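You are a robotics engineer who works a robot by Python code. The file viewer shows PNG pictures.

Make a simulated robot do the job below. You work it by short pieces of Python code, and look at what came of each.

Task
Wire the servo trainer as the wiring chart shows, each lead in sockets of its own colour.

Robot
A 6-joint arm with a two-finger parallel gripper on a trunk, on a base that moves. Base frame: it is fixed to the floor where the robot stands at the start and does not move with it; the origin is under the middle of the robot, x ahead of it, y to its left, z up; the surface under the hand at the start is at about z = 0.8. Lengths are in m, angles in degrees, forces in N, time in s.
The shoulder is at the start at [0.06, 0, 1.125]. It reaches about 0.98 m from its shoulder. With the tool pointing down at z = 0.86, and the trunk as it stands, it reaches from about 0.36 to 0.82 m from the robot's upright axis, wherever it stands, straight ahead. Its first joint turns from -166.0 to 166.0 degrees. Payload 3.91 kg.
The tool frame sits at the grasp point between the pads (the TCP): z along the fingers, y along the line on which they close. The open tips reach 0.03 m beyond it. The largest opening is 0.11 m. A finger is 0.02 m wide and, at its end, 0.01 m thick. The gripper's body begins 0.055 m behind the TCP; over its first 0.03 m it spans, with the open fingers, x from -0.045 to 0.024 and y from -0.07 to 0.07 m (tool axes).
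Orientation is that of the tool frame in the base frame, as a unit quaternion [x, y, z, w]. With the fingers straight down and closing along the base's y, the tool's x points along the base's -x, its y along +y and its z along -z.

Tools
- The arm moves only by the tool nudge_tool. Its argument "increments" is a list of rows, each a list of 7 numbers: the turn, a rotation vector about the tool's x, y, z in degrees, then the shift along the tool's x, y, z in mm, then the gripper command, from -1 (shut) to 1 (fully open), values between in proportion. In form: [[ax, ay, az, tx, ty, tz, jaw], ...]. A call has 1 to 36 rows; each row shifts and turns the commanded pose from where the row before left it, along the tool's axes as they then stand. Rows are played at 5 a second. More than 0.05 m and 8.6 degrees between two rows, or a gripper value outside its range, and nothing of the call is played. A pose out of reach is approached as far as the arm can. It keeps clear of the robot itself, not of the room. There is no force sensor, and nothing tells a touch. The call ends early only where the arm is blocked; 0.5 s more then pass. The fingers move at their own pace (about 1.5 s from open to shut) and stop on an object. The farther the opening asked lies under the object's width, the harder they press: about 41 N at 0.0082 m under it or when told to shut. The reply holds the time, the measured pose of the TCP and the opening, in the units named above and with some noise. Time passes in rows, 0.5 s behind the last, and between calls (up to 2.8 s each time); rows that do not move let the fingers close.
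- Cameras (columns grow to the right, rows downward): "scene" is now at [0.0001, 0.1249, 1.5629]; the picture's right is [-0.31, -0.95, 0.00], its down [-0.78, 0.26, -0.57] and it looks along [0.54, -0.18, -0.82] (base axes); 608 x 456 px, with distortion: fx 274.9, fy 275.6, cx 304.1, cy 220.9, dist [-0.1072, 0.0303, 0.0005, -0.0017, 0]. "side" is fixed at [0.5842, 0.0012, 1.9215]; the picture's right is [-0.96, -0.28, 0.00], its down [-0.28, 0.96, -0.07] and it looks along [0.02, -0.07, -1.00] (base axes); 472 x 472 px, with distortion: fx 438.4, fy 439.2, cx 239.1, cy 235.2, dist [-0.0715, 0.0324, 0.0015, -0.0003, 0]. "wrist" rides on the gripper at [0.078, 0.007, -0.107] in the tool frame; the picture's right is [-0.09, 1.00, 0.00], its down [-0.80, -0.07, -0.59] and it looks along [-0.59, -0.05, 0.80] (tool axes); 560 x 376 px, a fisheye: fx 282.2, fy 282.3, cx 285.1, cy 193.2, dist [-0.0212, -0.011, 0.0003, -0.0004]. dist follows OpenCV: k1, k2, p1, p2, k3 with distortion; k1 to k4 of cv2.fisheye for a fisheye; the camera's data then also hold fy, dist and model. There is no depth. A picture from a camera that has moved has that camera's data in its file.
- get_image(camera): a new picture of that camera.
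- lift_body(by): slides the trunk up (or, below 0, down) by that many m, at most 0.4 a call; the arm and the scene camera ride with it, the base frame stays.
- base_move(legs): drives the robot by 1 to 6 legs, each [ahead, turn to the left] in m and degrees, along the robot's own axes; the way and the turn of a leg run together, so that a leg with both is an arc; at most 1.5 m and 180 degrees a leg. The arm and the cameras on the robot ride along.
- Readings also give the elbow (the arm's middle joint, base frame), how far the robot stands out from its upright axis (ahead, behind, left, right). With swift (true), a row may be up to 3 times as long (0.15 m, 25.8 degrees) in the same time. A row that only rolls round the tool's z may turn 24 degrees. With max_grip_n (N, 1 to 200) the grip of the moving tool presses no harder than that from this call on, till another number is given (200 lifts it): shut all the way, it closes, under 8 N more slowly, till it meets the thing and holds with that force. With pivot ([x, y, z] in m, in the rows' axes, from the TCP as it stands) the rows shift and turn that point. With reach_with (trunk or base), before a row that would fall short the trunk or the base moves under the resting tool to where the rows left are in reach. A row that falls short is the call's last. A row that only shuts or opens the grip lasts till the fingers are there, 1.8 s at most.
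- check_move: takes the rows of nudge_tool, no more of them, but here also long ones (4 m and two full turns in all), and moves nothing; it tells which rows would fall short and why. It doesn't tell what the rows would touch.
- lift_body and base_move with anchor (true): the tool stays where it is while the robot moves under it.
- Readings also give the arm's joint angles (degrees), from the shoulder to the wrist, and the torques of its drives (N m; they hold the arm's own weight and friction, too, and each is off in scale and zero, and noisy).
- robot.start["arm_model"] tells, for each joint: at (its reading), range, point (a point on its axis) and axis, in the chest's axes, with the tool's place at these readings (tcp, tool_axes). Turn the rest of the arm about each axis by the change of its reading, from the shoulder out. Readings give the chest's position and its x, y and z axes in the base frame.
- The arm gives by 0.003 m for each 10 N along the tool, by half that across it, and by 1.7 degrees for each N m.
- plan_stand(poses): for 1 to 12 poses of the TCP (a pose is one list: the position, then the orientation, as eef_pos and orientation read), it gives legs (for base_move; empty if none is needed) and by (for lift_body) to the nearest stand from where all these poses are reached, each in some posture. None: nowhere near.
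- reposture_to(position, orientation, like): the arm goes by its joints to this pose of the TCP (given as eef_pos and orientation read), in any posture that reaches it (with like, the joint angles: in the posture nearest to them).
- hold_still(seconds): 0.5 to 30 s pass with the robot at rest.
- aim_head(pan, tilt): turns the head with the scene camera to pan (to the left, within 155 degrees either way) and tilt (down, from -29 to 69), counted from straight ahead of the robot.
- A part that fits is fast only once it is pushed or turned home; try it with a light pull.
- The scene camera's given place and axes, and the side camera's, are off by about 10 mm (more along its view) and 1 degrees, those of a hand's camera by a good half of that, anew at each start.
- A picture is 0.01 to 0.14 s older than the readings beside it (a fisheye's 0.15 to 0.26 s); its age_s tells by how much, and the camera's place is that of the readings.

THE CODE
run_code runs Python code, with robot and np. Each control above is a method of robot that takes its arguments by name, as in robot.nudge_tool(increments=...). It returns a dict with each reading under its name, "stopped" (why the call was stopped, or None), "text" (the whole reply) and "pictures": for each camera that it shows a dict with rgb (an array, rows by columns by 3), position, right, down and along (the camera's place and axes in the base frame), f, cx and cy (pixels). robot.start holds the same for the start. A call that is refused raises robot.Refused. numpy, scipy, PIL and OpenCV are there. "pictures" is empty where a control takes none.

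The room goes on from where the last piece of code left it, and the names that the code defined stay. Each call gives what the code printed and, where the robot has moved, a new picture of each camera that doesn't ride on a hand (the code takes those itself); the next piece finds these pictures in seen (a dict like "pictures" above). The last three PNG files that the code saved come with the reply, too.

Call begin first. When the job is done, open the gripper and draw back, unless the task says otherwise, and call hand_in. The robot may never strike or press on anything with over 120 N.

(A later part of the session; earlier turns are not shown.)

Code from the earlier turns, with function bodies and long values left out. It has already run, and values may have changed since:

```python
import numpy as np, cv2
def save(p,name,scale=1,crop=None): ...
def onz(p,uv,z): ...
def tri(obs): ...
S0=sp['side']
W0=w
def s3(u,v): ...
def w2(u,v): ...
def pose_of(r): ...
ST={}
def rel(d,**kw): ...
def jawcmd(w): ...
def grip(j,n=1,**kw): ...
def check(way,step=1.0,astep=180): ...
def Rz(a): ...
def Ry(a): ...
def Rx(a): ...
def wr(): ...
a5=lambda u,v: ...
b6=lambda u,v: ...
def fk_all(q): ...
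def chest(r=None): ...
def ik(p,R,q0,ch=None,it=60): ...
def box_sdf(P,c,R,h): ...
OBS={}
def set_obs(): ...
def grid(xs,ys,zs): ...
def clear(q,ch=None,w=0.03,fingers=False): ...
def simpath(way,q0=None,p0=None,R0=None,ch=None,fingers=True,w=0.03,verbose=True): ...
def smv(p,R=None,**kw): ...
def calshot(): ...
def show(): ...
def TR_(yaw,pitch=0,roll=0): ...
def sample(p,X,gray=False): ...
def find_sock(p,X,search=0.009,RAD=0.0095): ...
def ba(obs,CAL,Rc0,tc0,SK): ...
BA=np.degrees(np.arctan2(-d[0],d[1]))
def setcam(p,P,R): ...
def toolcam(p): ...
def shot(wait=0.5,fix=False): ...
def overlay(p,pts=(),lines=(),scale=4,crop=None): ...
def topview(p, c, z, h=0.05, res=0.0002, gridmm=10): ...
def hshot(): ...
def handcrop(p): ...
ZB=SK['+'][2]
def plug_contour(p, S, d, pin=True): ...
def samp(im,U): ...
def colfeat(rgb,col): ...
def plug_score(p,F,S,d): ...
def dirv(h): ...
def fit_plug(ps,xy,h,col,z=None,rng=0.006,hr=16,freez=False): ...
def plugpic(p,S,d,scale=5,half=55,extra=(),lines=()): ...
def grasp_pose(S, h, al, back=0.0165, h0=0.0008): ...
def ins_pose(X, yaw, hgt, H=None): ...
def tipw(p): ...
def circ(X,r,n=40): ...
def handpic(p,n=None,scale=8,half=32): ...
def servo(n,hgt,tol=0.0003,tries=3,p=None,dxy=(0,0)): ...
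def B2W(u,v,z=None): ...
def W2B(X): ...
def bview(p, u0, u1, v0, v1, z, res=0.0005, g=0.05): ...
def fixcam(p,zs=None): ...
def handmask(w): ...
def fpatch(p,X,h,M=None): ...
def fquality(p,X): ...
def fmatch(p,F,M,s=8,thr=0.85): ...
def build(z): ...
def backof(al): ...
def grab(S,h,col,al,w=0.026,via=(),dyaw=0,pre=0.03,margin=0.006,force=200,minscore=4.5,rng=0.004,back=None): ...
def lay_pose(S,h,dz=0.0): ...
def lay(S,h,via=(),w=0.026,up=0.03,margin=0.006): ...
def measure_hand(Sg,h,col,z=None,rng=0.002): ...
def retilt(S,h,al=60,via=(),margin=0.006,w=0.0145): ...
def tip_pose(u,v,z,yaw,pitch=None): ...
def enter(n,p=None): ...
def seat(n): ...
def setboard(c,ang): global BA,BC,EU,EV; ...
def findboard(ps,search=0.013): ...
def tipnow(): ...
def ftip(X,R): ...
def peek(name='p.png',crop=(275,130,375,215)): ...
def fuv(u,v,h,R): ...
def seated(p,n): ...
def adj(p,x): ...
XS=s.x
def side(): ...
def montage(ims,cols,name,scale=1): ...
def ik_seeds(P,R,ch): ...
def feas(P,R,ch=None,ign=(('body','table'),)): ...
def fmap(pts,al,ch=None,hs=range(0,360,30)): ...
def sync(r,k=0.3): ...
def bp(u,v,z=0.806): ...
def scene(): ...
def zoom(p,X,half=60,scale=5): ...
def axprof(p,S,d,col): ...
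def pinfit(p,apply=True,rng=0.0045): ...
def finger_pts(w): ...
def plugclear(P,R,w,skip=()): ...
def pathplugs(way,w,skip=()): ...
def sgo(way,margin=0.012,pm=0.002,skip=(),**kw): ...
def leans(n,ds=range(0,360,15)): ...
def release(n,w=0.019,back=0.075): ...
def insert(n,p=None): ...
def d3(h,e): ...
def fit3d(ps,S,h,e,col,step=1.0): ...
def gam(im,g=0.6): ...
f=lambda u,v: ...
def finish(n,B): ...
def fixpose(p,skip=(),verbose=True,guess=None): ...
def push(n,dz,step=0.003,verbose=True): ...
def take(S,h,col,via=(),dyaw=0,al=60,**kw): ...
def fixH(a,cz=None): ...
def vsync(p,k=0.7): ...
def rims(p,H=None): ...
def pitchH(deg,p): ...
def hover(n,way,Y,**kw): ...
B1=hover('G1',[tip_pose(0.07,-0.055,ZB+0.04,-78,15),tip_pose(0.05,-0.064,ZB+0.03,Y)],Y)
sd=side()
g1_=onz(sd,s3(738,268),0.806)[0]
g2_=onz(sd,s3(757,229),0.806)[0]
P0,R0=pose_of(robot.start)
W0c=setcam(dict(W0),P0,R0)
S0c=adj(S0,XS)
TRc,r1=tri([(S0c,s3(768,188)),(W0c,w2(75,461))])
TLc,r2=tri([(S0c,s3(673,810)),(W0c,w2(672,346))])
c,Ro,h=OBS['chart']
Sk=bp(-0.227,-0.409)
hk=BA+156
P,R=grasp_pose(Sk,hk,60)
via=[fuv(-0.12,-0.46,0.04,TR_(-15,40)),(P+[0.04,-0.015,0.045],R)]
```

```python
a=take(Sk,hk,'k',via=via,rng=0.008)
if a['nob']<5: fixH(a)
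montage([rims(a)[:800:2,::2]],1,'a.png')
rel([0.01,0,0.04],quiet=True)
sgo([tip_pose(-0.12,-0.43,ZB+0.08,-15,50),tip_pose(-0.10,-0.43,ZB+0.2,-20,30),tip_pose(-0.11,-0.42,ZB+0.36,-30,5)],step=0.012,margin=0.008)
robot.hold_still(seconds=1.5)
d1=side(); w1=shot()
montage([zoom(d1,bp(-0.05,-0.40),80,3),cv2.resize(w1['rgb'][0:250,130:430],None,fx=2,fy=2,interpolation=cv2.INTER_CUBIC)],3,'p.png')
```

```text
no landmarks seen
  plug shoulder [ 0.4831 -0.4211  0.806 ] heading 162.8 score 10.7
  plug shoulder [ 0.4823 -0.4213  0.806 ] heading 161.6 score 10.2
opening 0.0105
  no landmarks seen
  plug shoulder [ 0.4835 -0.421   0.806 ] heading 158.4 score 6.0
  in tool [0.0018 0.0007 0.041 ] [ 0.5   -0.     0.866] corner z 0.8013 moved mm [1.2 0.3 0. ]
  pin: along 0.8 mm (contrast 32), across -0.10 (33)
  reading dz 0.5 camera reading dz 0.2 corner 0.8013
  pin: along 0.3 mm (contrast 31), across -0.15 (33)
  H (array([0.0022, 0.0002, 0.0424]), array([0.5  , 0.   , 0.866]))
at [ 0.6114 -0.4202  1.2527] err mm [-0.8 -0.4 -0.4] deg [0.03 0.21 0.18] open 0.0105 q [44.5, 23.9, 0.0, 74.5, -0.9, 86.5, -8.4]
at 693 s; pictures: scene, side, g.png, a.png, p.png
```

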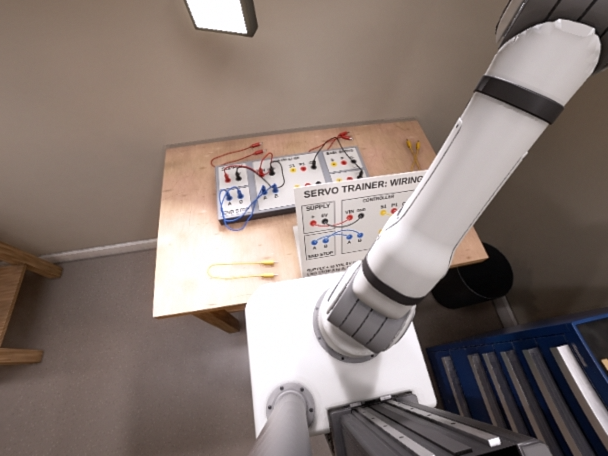

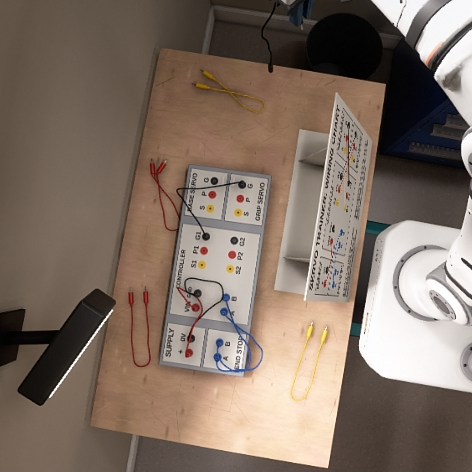

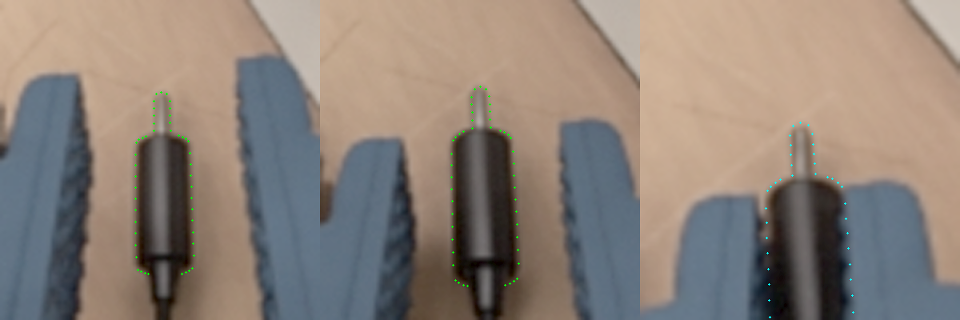

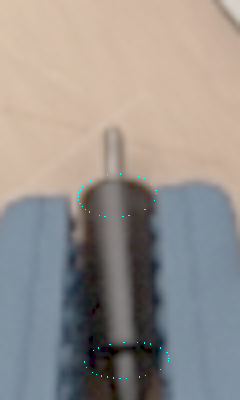

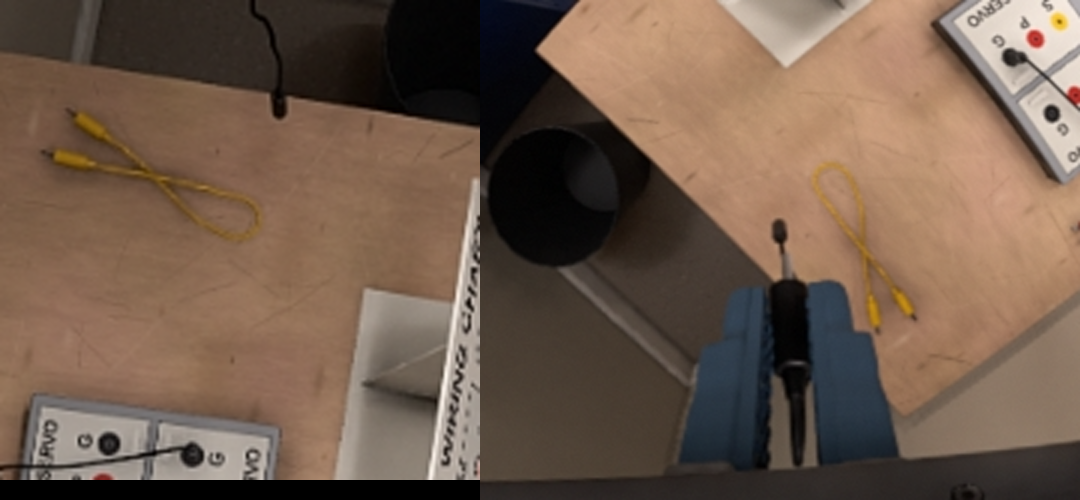

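```python
pitchH(1.5,a)
Y=BA-90
sgo([tip_pose(-0.10,-0.33,ZB+0.36,-60,5),tip_pose(-0.105,-0.265,ZB+0.35,Y,0)],step=0.015,astep=4,margin=0.008,quiet=True)
robot.hold_still(seconds=2.0)
sgo([tip_pose(-0.105,-0.265,1.125,Y,0)],step=0.012,margin=0.008,quiet=True); robot.hold_still(seconds=1.0)
sgo([tip_pose(-0.095,-0.265,1.105,Y,0),tip_pose(-0.04,-0.27,1.06,Y,0),tip_pose(0.05,-0.27,0.99,Y,-10),tip_pose(0.04,-0.2,0.94,Y,-25)],step=0.012,margin=0.008,quiet=True)
B1=hover('Gb',[tip_pose(0.035,-0.165,ZB+0.07,Y),tip_pose(0.035,-0.163,ZB+0.006,Y),tip_pose(0.035,-0.2,ZB+0.006,Y)],Y,hgt=0.010)
```

```text
pin: along -0.5 mm (contrast 32), across -0.10 (32)
  H (array([0.0022, 0.0002, 0.0418]), array([0.5225, 0.    , 0.8526]))
at [ 0.7081 -0.1566  0.9013] err mm [-0.1  1.1  1. ] deg [ 0.06  0.18 -0.23] open 0.0105 q [3.6, 44.1, 0.0, 108.1, -55.8, 38.8, 132.0]
  fix 5 sockets 14 labels; dP [-0.24 -0.84 -0.16] dR [ 0.15 -0.04  0.18] rms 0.05
  pin: along -0.1 mm (contrast 57), across 0.05 (44)
tip [-0.2 -0.6  9.9] tq [0.67, -21.57, -0.69, -5.28, -0.27, 0.52, -0.08]
at 715 s; pictures: scene, side, p.png
```

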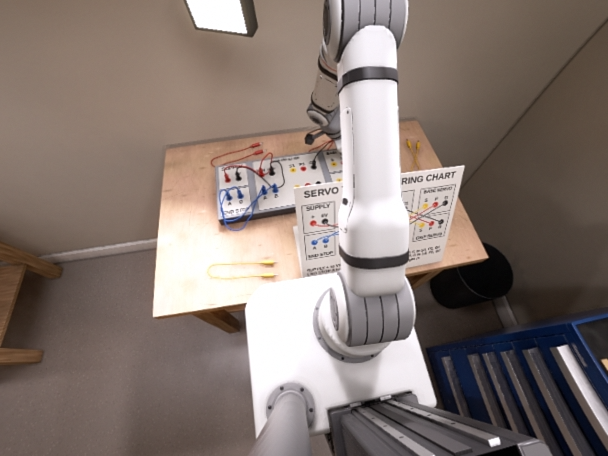

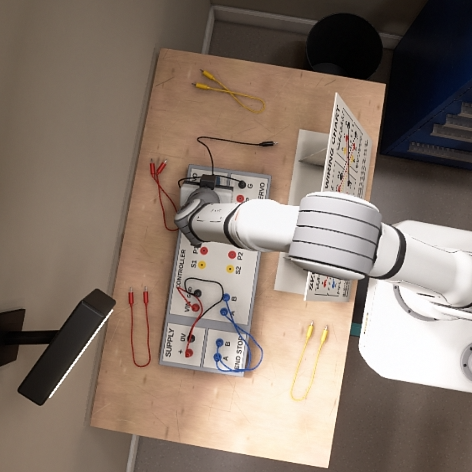

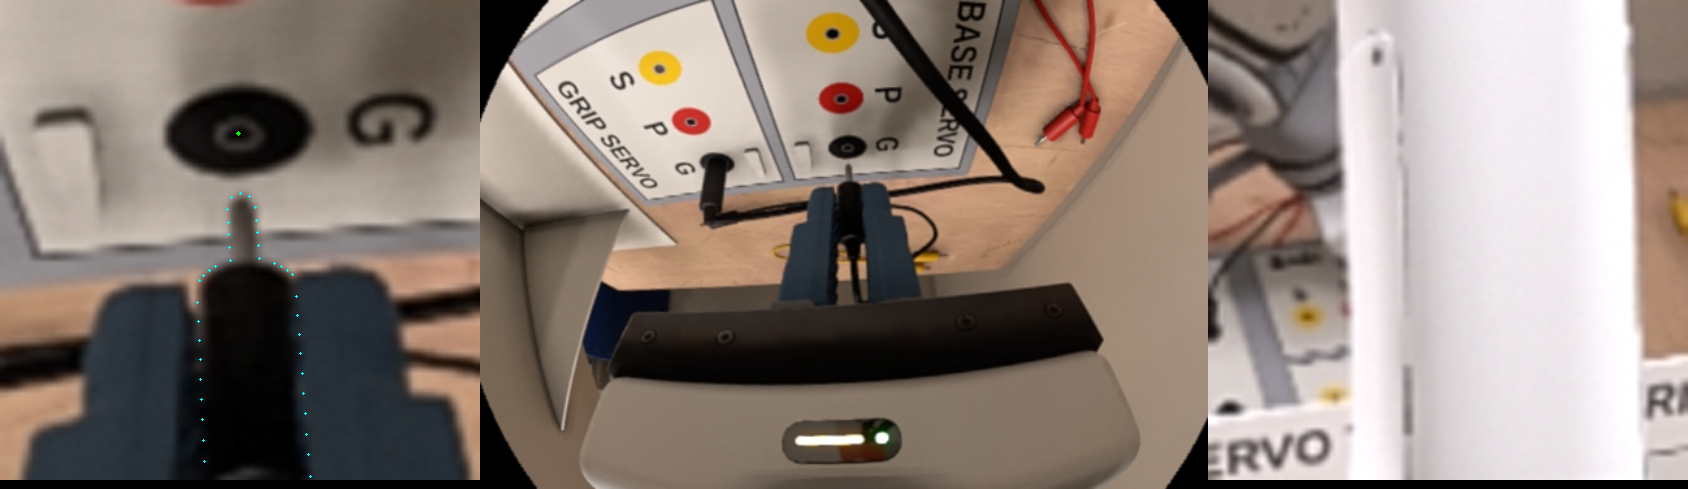

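```python
if finish('Gb',B1):
    sgo([fuv(0.035,-0.16,0.15,TR_(-70,-15)),fuv(-0.05,-0.31,0.12,TR_(0,10)),fuv(-0.06,-0.33,0.05,TR_(15,25))],jaw=jawcmd(0.05))
    c3=shot(fix=True); vsync(c3)
    save(bview(c3,-0.16,0.0,-0.40,-0.24,0.806,0.0003,0.02),'a.png')
```

```text
tip-socket mm [-0.19 -0.56  9.91] lag [-0.24 -0.84 -0.16]
  tip-socket mm [-0.1  -0.    1.44] lag [-0.32 -0.85 -0.71]
  push: tip [-0.05  0.47 -3.11] lag [-0.2 -0.4  0.7] 17 tq2 -20.98
  push: tip [-0.08  0.44 -7.95] lag [-0.3 -0.4  1.8] 15 tq2 -18.93
  push: tip [ -0.07   0.44 -13.52] lag [-0.4 -0.1  2.1] 16 tq2 -18.19
  push: tip [ -0.06   0.41 -13.64] lag [-0.4 -0.2  4. ] 15 tq2 -16.72
  push: tip [ -0.06   0.36 -13.68] lag [-0.4  0.   5.9] 14 tq2 -14.3
seated Gb
opening 0.0186
  back: lag [-0.2 -0.5 -0.7] 16 tq [  0.89 -21.47  -5.24  -0.29   0.48]
  back: lag [-0.9 -0.4 -0.4] 20 tq [  0.94 -20.84  -5.44  -0.29   0.48]
  back: lag [-0.6 -0.8 -0. ] 20 tq [  0.67 -20.54  -5.62  -0.29   0.52]
  back: lag [-0.7 -0.8 -0.5] 20 tq [  0.89 -20.23  -5.89  -0.31   0.46]
at [ 0.6483 -0.3129  0.9173] err mm [-0.4  0.1  0.3] deg [0.05 0.3  0.28] open 0.0493 q [27.6, 48.5, 0.0, 91.5, -16.6, 61.7, -25.8]
  fix 5 sockets 11 labels; dP [ 1.62 -0.23 -1.99] dR [-0.07  0.1   0.25] rms 0.05
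at 745 s; pictures: scene, side, p.png, a.png
```

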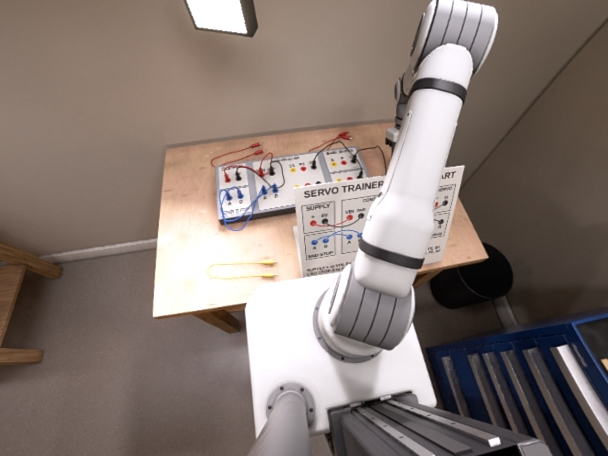

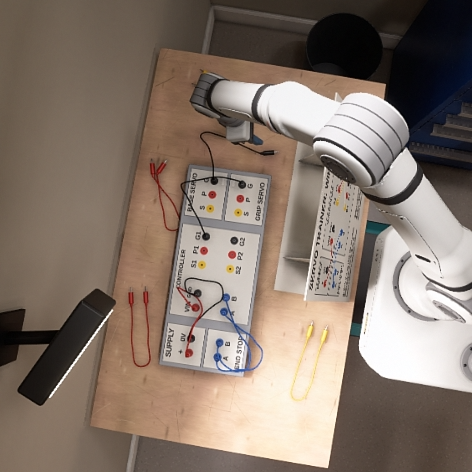

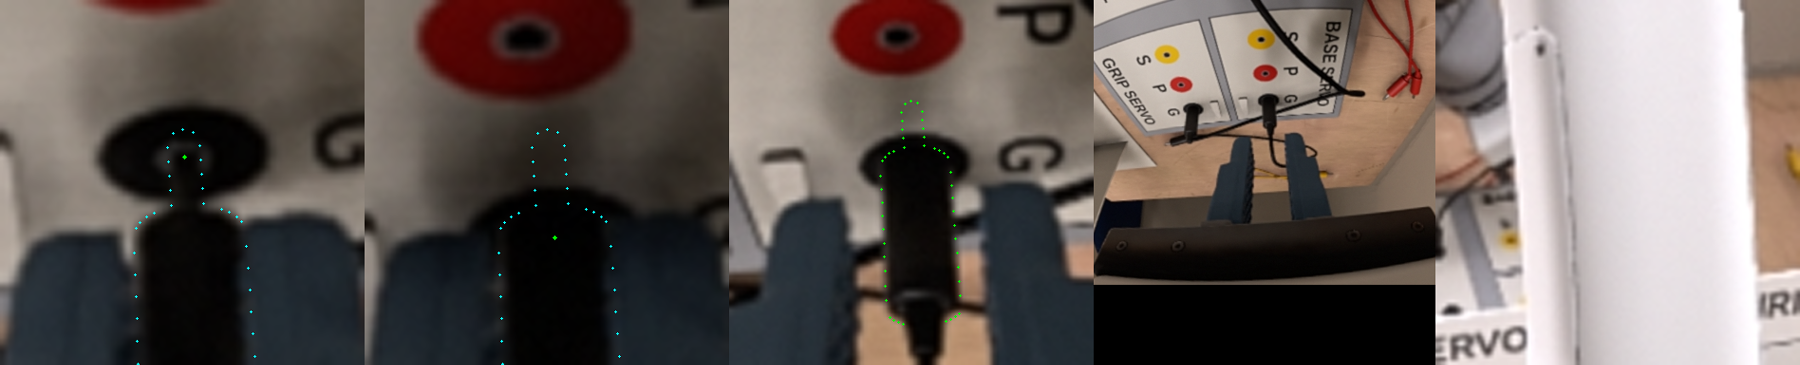

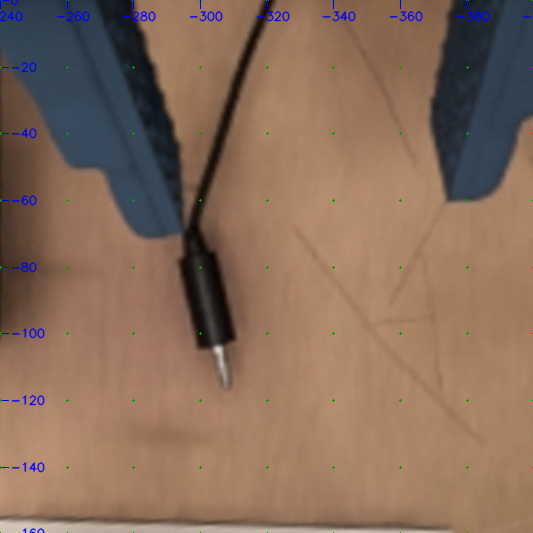

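```python
def regrip(S,h,col,Sx,hx,al=30,w=0.026,via=(),via2=(),dyaw=0):
    a=take(S,h,col,al=al,w=w,via=via,dyaw=dyaw)
    a=retilt(Sx,hx,via=[(ST['p']+[0,0,0.006],ST['R'])]+list(via2() if callable(via2) else via2),margin=0.004)
    if not 0.009<a['r']['opening']<0.0125: raise RuntimeError('bad grasp')
    s_,y_,c_=pinfit(a)
    if s_>0.0005: pitchH(min(2.0*s_*1000,3),a)
    montage([gam(ST['pics'][0]),rims(a)[:800:2,::2]],2,'g.png')
    return a
Sk,hk=fit_plug(c3,bp(-0.103,-0.304)[:2],BA+193,'k',rng=0.002,hr=8)
a=regrip(Sk,hk,'k',bp(-0.10,-0.315),BA+168)
rel([0,0,0.04],quiet=True)
Y=BA-90
sgo([tip_pose(-0.08,-0.31,ZB+0.08,-30,40),tip_pose(-0.08,-0.27,ZB+0.17,-60,10),tip_pose(-0.09,-0.20,ZB+0.18,Y,0)],step=0.012,margin=0.008)
w1=shot(); montage([zoom(side(),bp(0.0,-0.22),55,4),w1],2,'p.png')
```

```text
plug shoulder [ 0.5898 -0.298   0.806 ] heading 200.9 score 11.7
  fix 4 sockets 11 labels; dP [ 0.27  0.59 -0.65] dR [ 0.01 -0.13 -0.1 ] rms 0.06
  plug shoulder [ 0.59   -0.2979  0.806 ] heading 201.8 score 11.6
  plug shoulder [ 0.5897 -0.2974  0.806 ] heading 201.8 score 11.0
opening 0.0106
  fix 1 sockets 5 labels; dP [ 0.18 -0.07  0.26] dR [ 0.   -0.   -0.03] rms 0.05
  plug shoulder [ 0.5895 -0.2967  0.806 ] heading 201.5 score 8.6
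  in tool [0.0085 0.0003 0.0352] [0.866 0.    0.5  ] corner z 0.8013 moved mm [-0.2  0.7  0. ]
opening 0.0144
  plug shoulder [ 0.595  -0.3069  0.806 ] heading 179.3 score 7.0
opening 0.0105
  fix 0 sockets 9 labels; dP [-1.41 -0.04 -0.16] dR [0.09 0.09 0.04] rms 0.04
  plug shoulder [ 0.5951 -0.3069  0.806 ] heading 174.8 score 7.0
  in tool [0.002  0.0006 0.0409] [ 0.4986 -0.0004  0.8668] corner z 0.801 back 0.0155 moved mm [0.1 0.6 0. ]
  pin: along 0.8 mm (contrast 32), across -0.05 (27)
  pin: along -0.5 mm (contrast 32), across 0.00 (27)
  H (array([0.0026, 0.0003, 0.0412]), array([0.5226, 0.    , 0.8526]))
at [ 0.588  -0.2019  1.0731] err mm [-0.5  0.1  0.4] deg [ 0.01 -0.16 -0.17] open 0.0107 q [23.6, 13.4, 0.0, 120.0, 0.1, 46.4, 64.2]
at 764 s; pictures: scene, side, g.png, p.png
```

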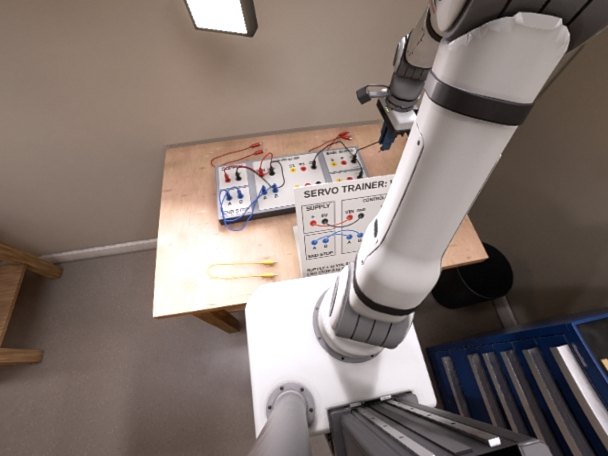

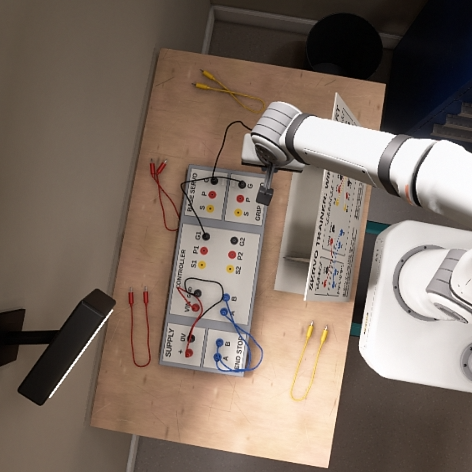

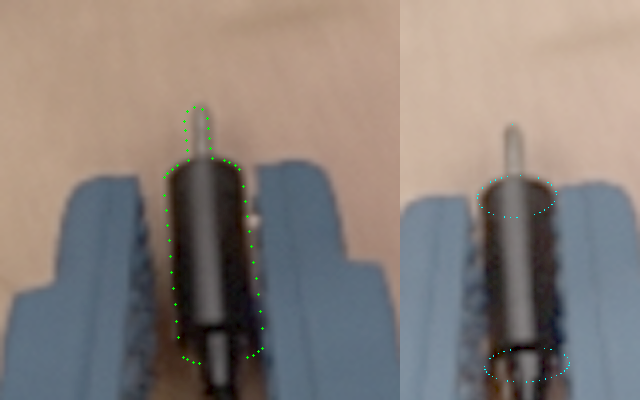

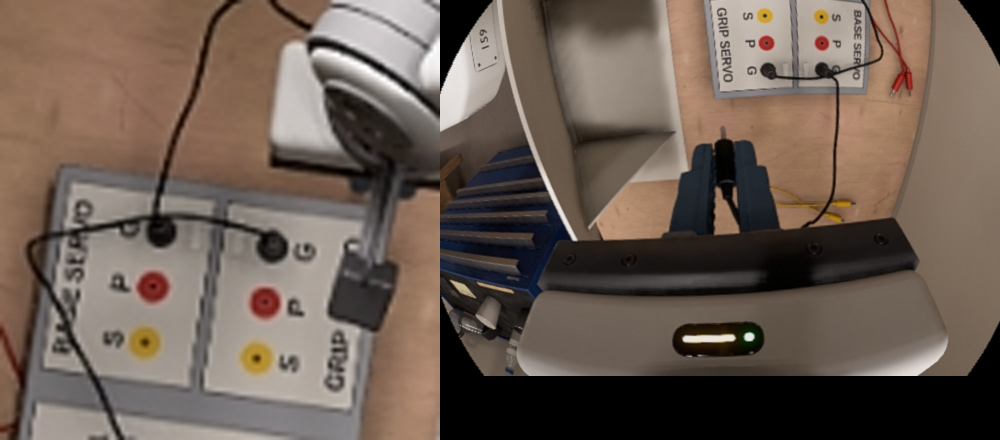

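```python
B1=hover('G2',[tip_pose(-0.085,-0.11,ZB+0.13,Y,-10),tip_pose(-0.07,-0.07,ZB+0.05,Y)],Y)
```

```text
at [ 0.6165 -0.0311  0.903 ] err mm [-1.7 -0.5  1. ] deg [ 0.07 -0.07  0.09] open 0.0107 q [-13.5, 39.1, 0.0, 120.6, -52.7, 40.1, 148.1]
  fix 7 sockets 17 labels; dP [-1.93 -1.11  0.07] dR [ 0.02 -0.08  0.19] rms 0.1
  pin: along 0.0 mm (contrast 61), across -0.10 (37)
tip [-2.  -1.1 12.2] tq [0.82, -18.98, -0.57, -4.39, -0.23, 0.63, -0.06]
at 768 s; pictures: scene, side, p.png
```

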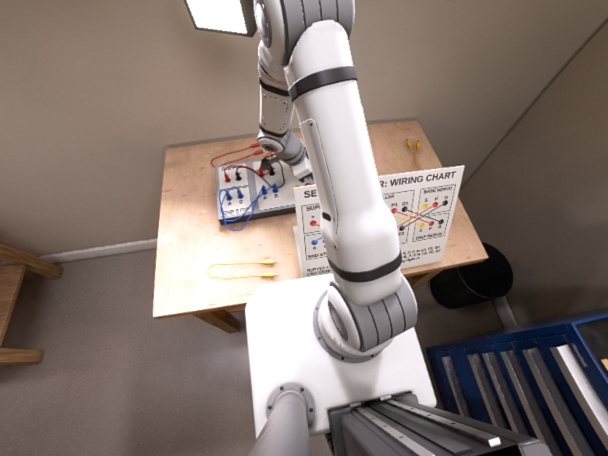

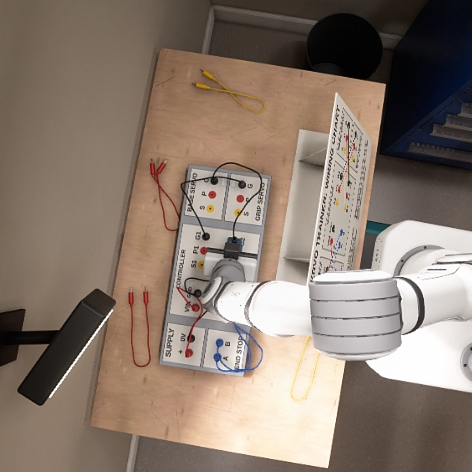

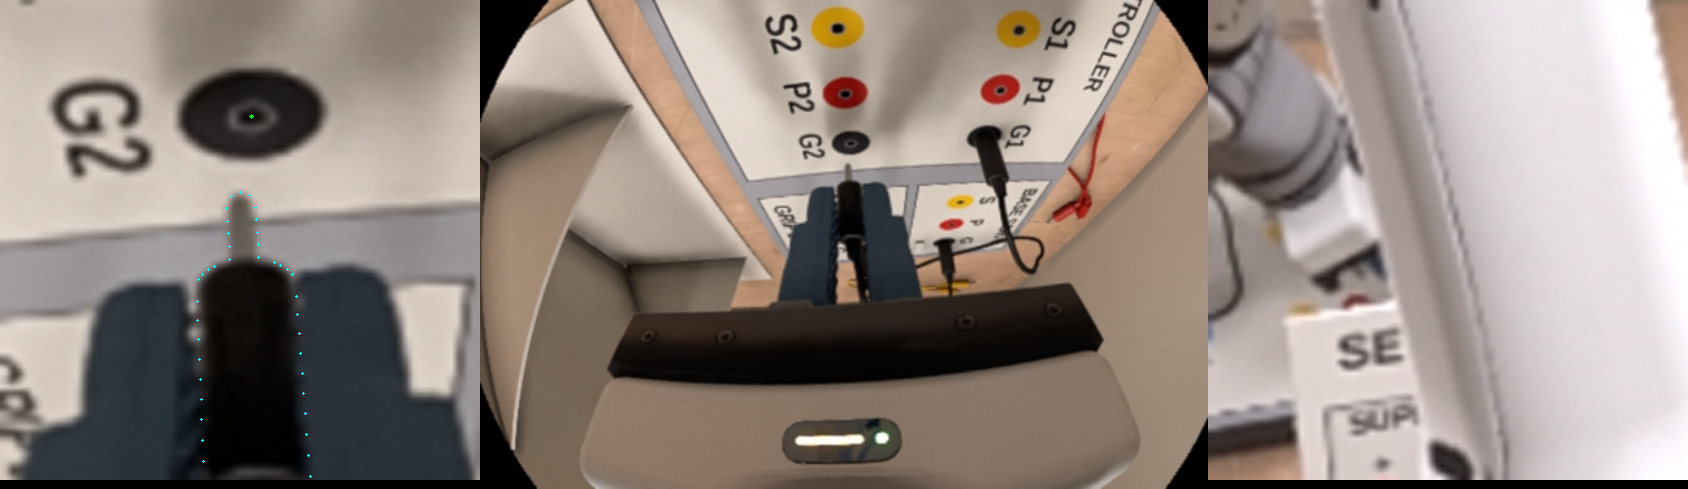

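```python
if finish('G2',B1):
    vsync(ST['rel'][-1])
    sgo([fuv(-0.03,-0.02,0.16,TR_(-70,-15)),fuv(0.06,-0.15,0.17,TR_(0,0)),fuv(0.165,-0.17,0.09,TR_(90,0))],jaw=jawcmd(0.07))
    c3=shot(fix=True); vsync(c3)
    save(bview(c3,0.12,0.25,-0.28,-0.12,0.806,0.00025,0.02),'a.png')
```

```text
tip-socket mm [-1.98 -1.13 12.18] lag [-1.93 -1.11  0.07]
  tip-socket mm [-0.38  0.32  1.46] lag [-2.31 -0.81 -0.46]
  tip-socket mm [0.75 0.35 2.25] lag [-1.55 -0.44 -0.23]
  push: tip [ 0.09  0.85 -3.11] lag [-2.1 -0.1  1.2] 22 tq2 -18.93
  push: tip [ 0.04  0.85 -7.44] lag [-2.3  0.   2.8] 20 tq2 -17.5
  push: tip [  0.02   0.78 -13.08] lag [-2.4  0.1  3.2] 19 tq2 -16.52
  push: tip [  0.06   0.69 -13.22] lag [-2.4  0.2  4.9] 18 tq2 -14.11
seated G2
opening 0.0188
  back: lag [-1.5 -0.6  0.8] 22 tq [  0.62 -19.09  -4.    -0.18   0.62]
  back: lag [-0.8 -1.   0.5] 25 tq [  0.65 -18.98  -4.54  -0.22   0.59]
  back: lag [-2.1 -1.2  0.5] 26 tq [  0.75 -18.46  -4.88  -0.22   0.57]
  back: lag [-1.3 -0.6 -0. ] 27 tq [  0.72 -18.28  -4.8   -0.28   0.61]
at [ 0.8347 -0.1237  0.9603] err mm [-0.2  0.7  0.5] deg [-0.16  0.49 -0.08] open 0.0704 q [10.5, 50.5, 0.0, 75.0, -0.3, 54.9, -93.9]
  fix 7 sockets 16 labels; dP [-0.42  0.16 -0.24] dR [-0.22  0.26 -0.19] rms 0.06
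at 789 s; pictures: scene, side, p.png, a.png
```

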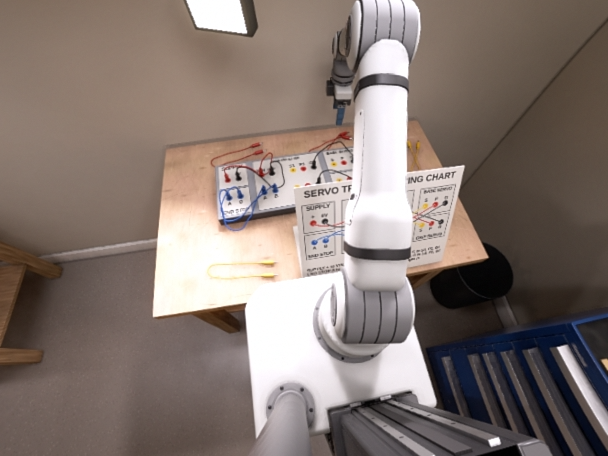

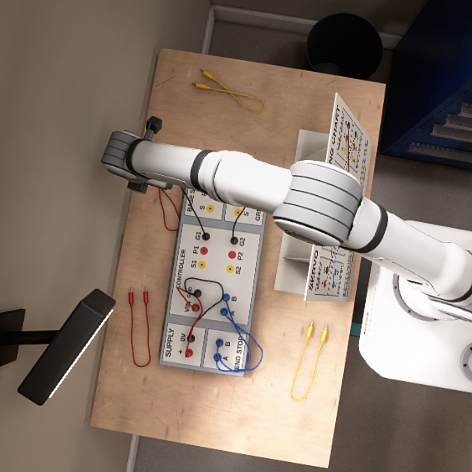

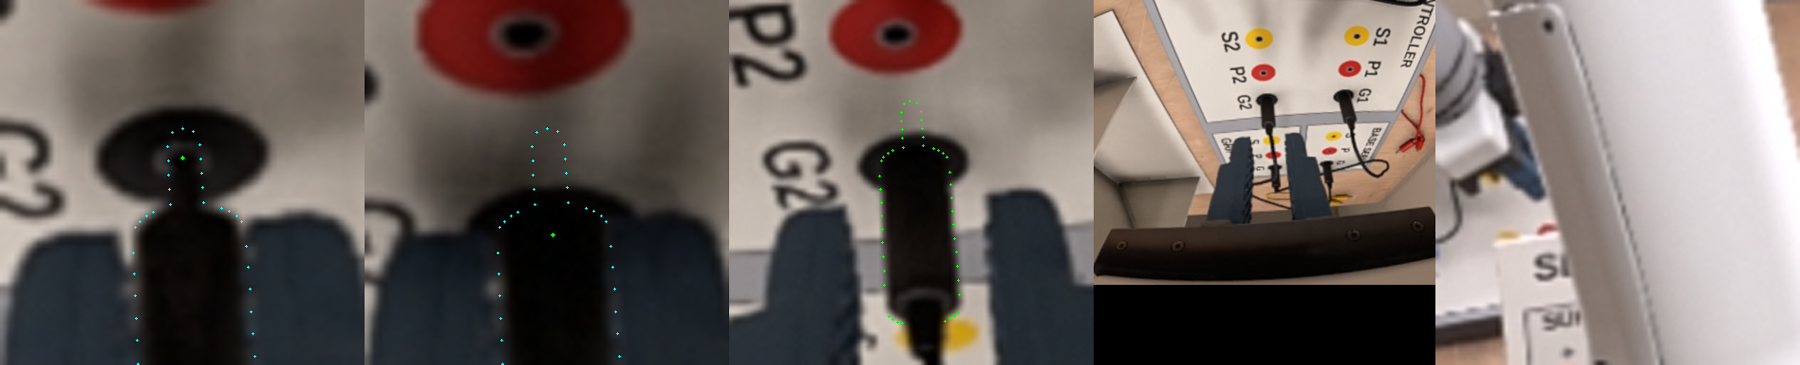

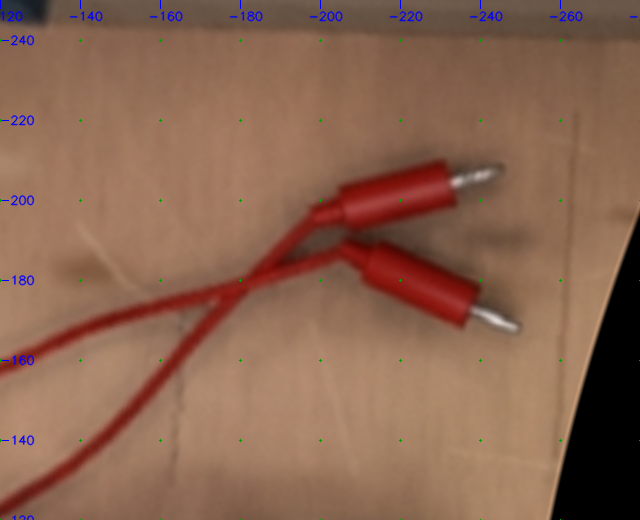

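```python
Rg=TR_(BA+108,0)
sgo([fuv(0.161,-0.122,0.0,Rg)],jaw=jawcmd(0.024),margin=0.006)
v3=shot(fix=True)
L=[np.array([B2W(0.161,-0.122,0.8016)+s*0.01*dirv(BA+288) for s in(-1,1)])]
save(gam(overlay(v3,lines=L,scale=3,crop=(190,60,380,250))),'p.png')
```

```text
at [ 0.8229 -0.0757  0.8699] err mm [-0.9  1.9  0.1] deg [-0.04  0.16 -0.11] open 0.0232 q [6.3, 56.9, 0.0, 78.4, -0.1, 44.9, -116.4]
  fix 4 sockets 12 labels; dP [-0.02  1.34 -0.39] dR [-0.1   0.11 -0.19] rms 0.06
at 791 s; pictures: scene, side, p.png
```

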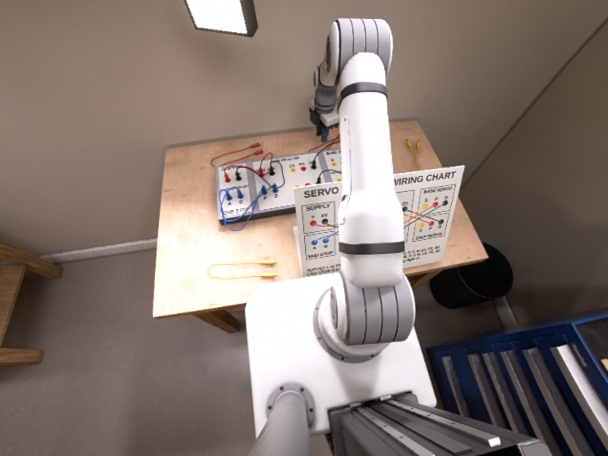

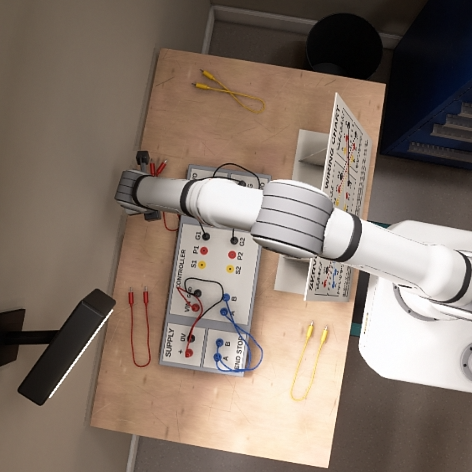

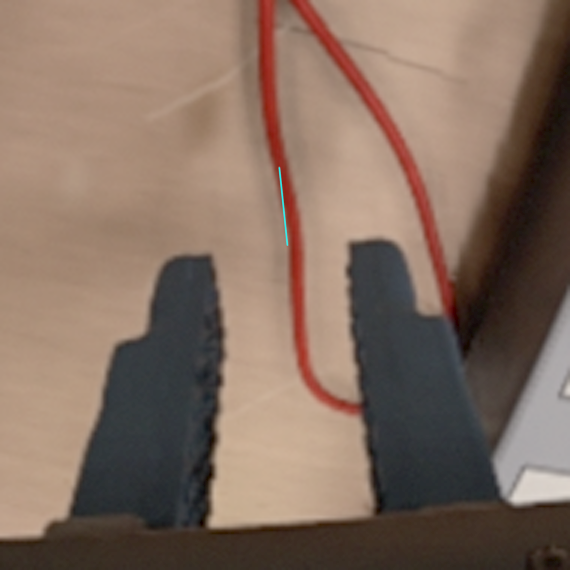

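```python
off=v3['P']-v3['cmd'][0]
P,R=fuv(0.160,-0.122,-0.0394,Rg); sgo([(P-off,R)],margin=0.004,step=0.012,quiet=True)
grip(-1,max_grip_n=25)
sgo([fuv(0.16,-0.135,0.05,Rg),fuv(0.16,-0.17,0.18,Rg),fuv(0.15,-0.19,0.29,Rg)],margin=0.004,step=0.012)
robot.hold_still(seconds=1.5)
w1=shot(); montage([zoom(scene(),bp(0.15,-0.19,0.95),70,3.5),zoom(side(),bp(0.12,-0.22),55,4),w1],3,'p.png')
```

```text
opening 0.0025
at [ 0.8228 -0.146   1.1601] err mm [-0.3  0.4  0.3] deg [-0.13  0.22 -0.31] open 0.0026 q [12.6, 38.2, 0.0, 65.4, -0.1, 76.6, -122.6]
at 802 s; pictures: scene, side, p.png
```

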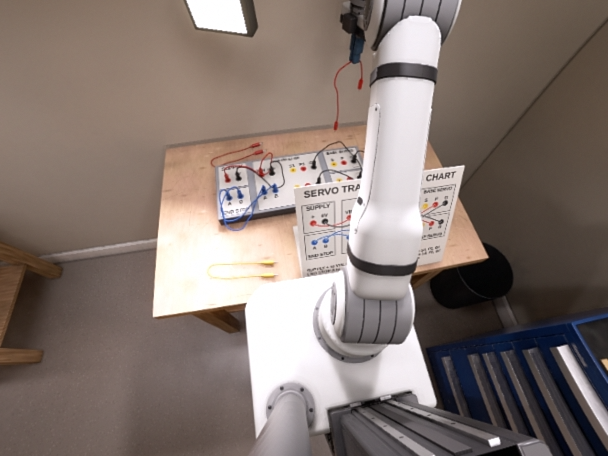

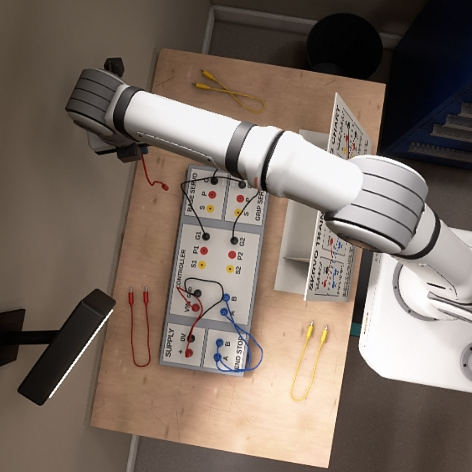

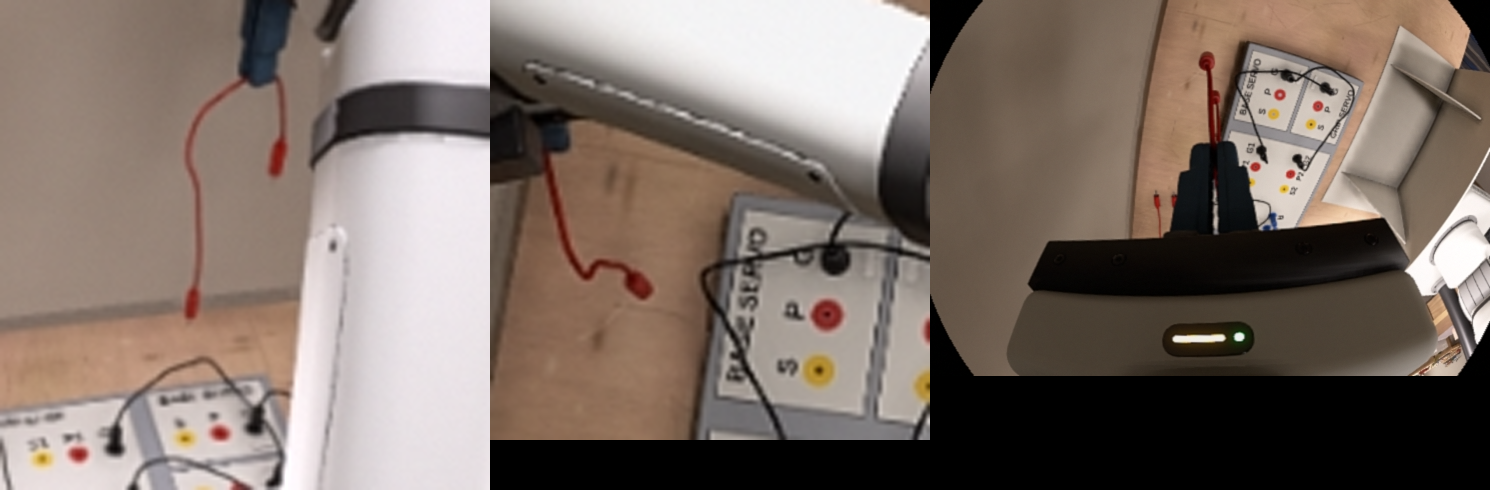

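```python
Rl=TR_(BA-5,0)
sgo([fuv(0.15,-0.27,0.29,TR_(80,0)),fuv(0.13,-0.32,0.29,Rl)],margin=0.008,step=0.012,astep=4,quiet=True)
robot.hold_still(seconds=2.0)
sgo([fuv(0.13,-0.32,0.235,Rl),fuv(0.09,-0.33,0.19,Rl),fuv(-0.02,-0.345,0.12,Rl),fuv(-0.085,-0.33,0.10,Rl)],margin=0.008,step=0.01,quiet=True)
robot.hold_still(seconds=1.0)
sgo([fuv(-0.08,-0.33,0.07,Rl),fuv(-0.04,-0.335,0.02,Rl),fuv(0.0,-0.34,-0.03,Rl)],margin=0.008,step=0.01,quiet=True)
grip(jawcmd(0.025),max_grip_n=200)
sgo([fuv(0.0,-0.34,0.06,Rl),fuv(0.01,-0.34,0.18,Rl)],margin=0.008,step=0.02,jaw=jawcmd(0.025)); grip(jawcmd(0.1))
c3=shot(fix=True)
save(bview(c3,-0.16,0.24,-0.52,-0.2,0.806,0.0005,0.05),'a.png')
```

```text
opening 0.0254
at [ 0.7076 -0.3173  1.0499] err mm [ 0.5 -1.6  0.1] deg [ 0.12 -0.11 -0.29] open 0.0254 q [31.0, 33.7, 0.0, 91.3, 0.3, 54.9, -28.2]
opening 0.1
  fix 7 sockets 22 labels; dP [ 0.82 -0.68 -0.81] dR [ 0.13 -0.09 -0.23] rms 0.05
at 833 s; pictures: scene, side, a.png
```

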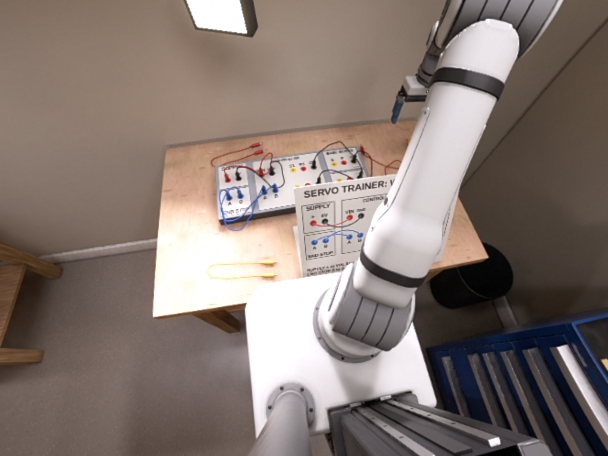

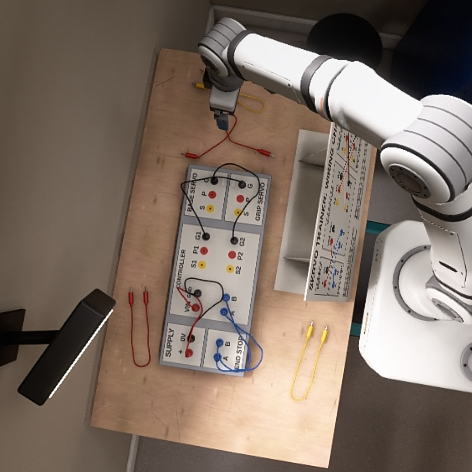

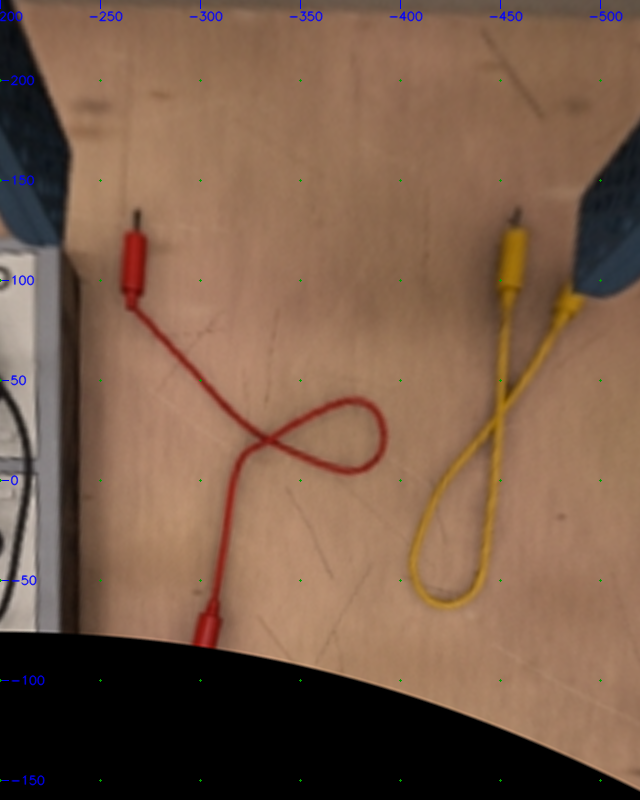

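```python
vsync(c3)
Sr=bp(-0.096,-0.299); hr=BA+169
P,R=grasp_pose(Sr,hr,60)
grip(jawcmd(0.026))
a=take(Sr,hr,'r',via=[(P+[0.02,0,0.12],TR_(hr+180,45))],rng=0.006)
rel([0,0,0.04],quiet=True)
Y=BA-90
sgo([tip_pose(-0.06,-0.32,ZB+0.10,-20,40),tip_pose(0.0,-0.31,ZB+0.24,-50,15),tip_pose(0.04,-0.27,ZB+0.37,Y,0)],step=0.012,margin=0.008,quiet=True)
robot.hold_still(seconds=1.5)
sgo([tip_pose(0.13,-0.25,ZB+0.35,Y,0)],step=0.012,margin=0.008,quiet=True)
robot.hold_still(seconds=2.0)
w1=shot(); montage([zoom(scene(),bp(0.12,-0.3,0.95),70,3.5),zoom(side(),bp(0.1,-0.33),55,4),w1],3,'p.png')
```

```text
opening 0.0257
  fix 1 sockets 4 labels; dP [-0.91 -0.73 -0.82] dR [-0.06  0.07 -0.  ] rms 0.04
  plug shoulder [ 0.5975 -0.2859  0.806 ] heading 175.0 score 10.0
  plug shoulder [ 0.5976 -0.2859  0.806 ] heading 175.1 score 9.5
opening 0.0109
  fix 1 sockets 6 labels; dP [-0.38 -1.24 -1.02] dR [-0.13  0.22 -0.06] rms 0.03
  plug shoulder [ 0.5984 -0.2864  0.806 ] heading 173.7 score 9.1
  in tool [0.0018 0.0004 0.0417] [0.4968 0.0007 0.8678] corner z 0.8016 moved mm [ 0.9 -0.5  0. ]
  pin: along 0.7 mm (contrast 18), across -0.05 (17)
at 861 s; pictures: scene, side, g.png, p.png
```

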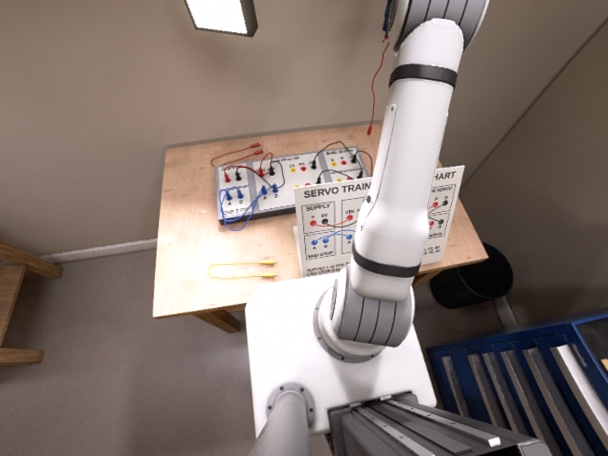

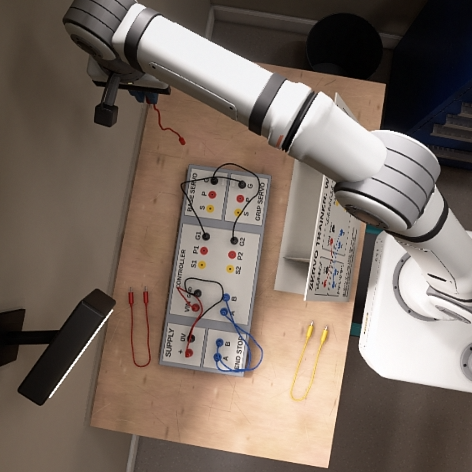

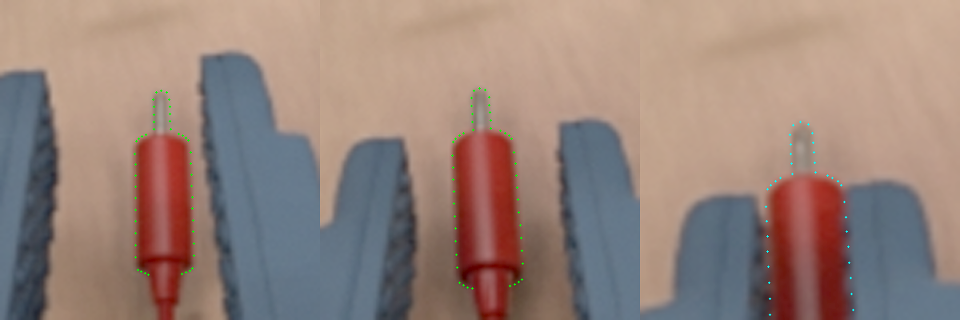

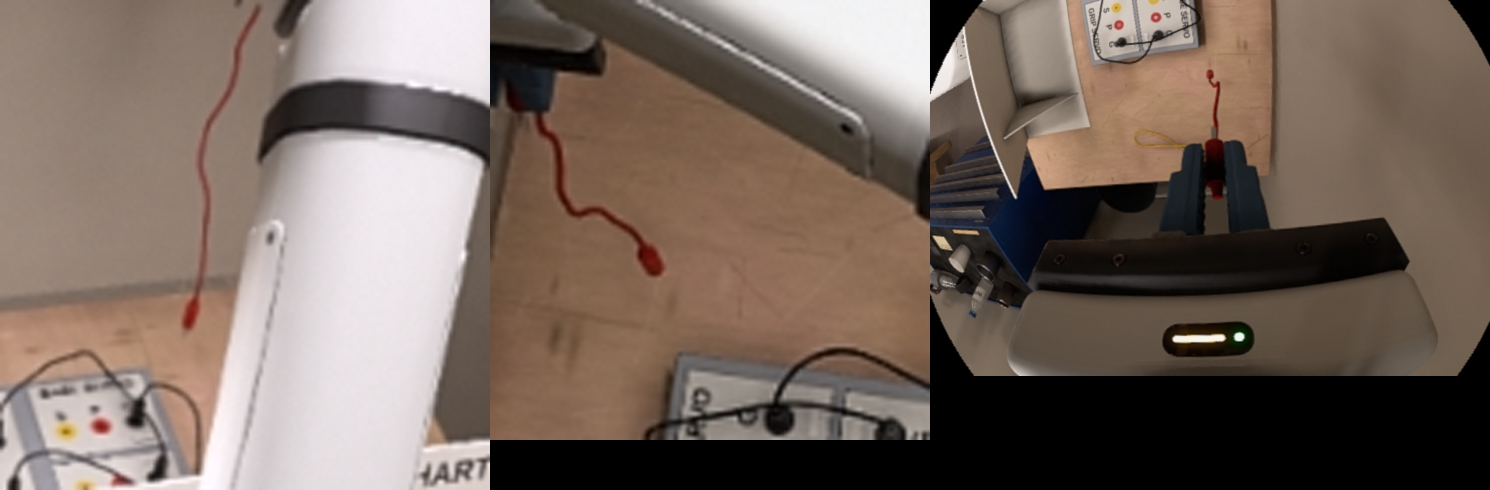

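```python
import inspect
print(ST['p'], ST['jaw'], ST['full'])
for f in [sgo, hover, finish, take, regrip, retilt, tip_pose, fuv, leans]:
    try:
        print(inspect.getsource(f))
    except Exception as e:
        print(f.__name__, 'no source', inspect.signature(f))
a=scene(); b=side()
print(type(a), a.keys() if isinstance(a,dict) else None)
```

```text
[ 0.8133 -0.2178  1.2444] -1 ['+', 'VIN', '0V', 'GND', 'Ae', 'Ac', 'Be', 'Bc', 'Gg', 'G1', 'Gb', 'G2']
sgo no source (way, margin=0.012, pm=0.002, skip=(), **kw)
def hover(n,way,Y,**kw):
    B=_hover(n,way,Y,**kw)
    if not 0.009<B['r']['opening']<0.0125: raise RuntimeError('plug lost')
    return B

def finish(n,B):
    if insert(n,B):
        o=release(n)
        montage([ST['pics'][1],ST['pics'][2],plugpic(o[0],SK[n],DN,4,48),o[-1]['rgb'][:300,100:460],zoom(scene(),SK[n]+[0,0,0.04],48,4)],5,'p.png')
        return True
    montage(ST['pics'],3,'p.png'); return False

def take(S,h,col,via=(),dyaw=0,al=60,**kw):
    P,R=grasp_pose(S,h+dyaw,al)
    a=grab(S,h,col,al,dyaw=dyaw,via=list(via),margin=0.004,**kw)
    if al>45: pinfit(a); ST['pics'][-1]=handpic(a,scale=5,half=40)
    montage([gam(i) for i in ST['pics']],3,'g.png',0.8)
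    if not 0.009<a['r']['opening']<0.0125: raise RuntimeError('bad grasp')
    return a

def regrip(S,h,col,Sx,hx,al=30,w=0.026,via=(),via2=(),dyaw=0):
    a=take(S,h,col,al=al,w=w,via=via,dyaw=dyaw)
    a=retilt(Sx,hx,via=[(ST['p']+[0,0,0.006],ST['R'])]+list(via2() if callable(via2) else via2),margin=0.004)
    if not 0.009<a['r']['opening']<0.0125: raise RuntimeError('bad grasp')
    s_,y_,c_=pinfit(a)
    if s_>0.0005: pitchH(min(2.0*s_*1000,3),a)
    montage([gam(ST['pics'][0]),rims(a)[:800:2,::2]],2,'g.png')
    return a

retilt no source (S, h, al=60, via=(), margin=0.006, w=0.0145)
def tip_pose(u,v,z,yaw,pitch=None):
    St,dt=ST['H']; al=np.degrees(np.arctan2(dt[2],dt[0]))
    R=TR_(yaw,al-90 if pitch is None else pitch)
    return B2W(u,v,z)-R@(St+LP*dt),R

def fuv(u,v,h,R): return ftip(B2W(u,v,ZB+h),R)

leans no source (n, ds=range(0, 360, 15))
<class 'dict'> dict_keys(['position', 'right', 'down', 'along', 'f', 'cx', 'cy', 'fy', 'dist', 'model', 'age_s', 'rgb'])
at 861 s; pictures: none, as the robot has not moved
```

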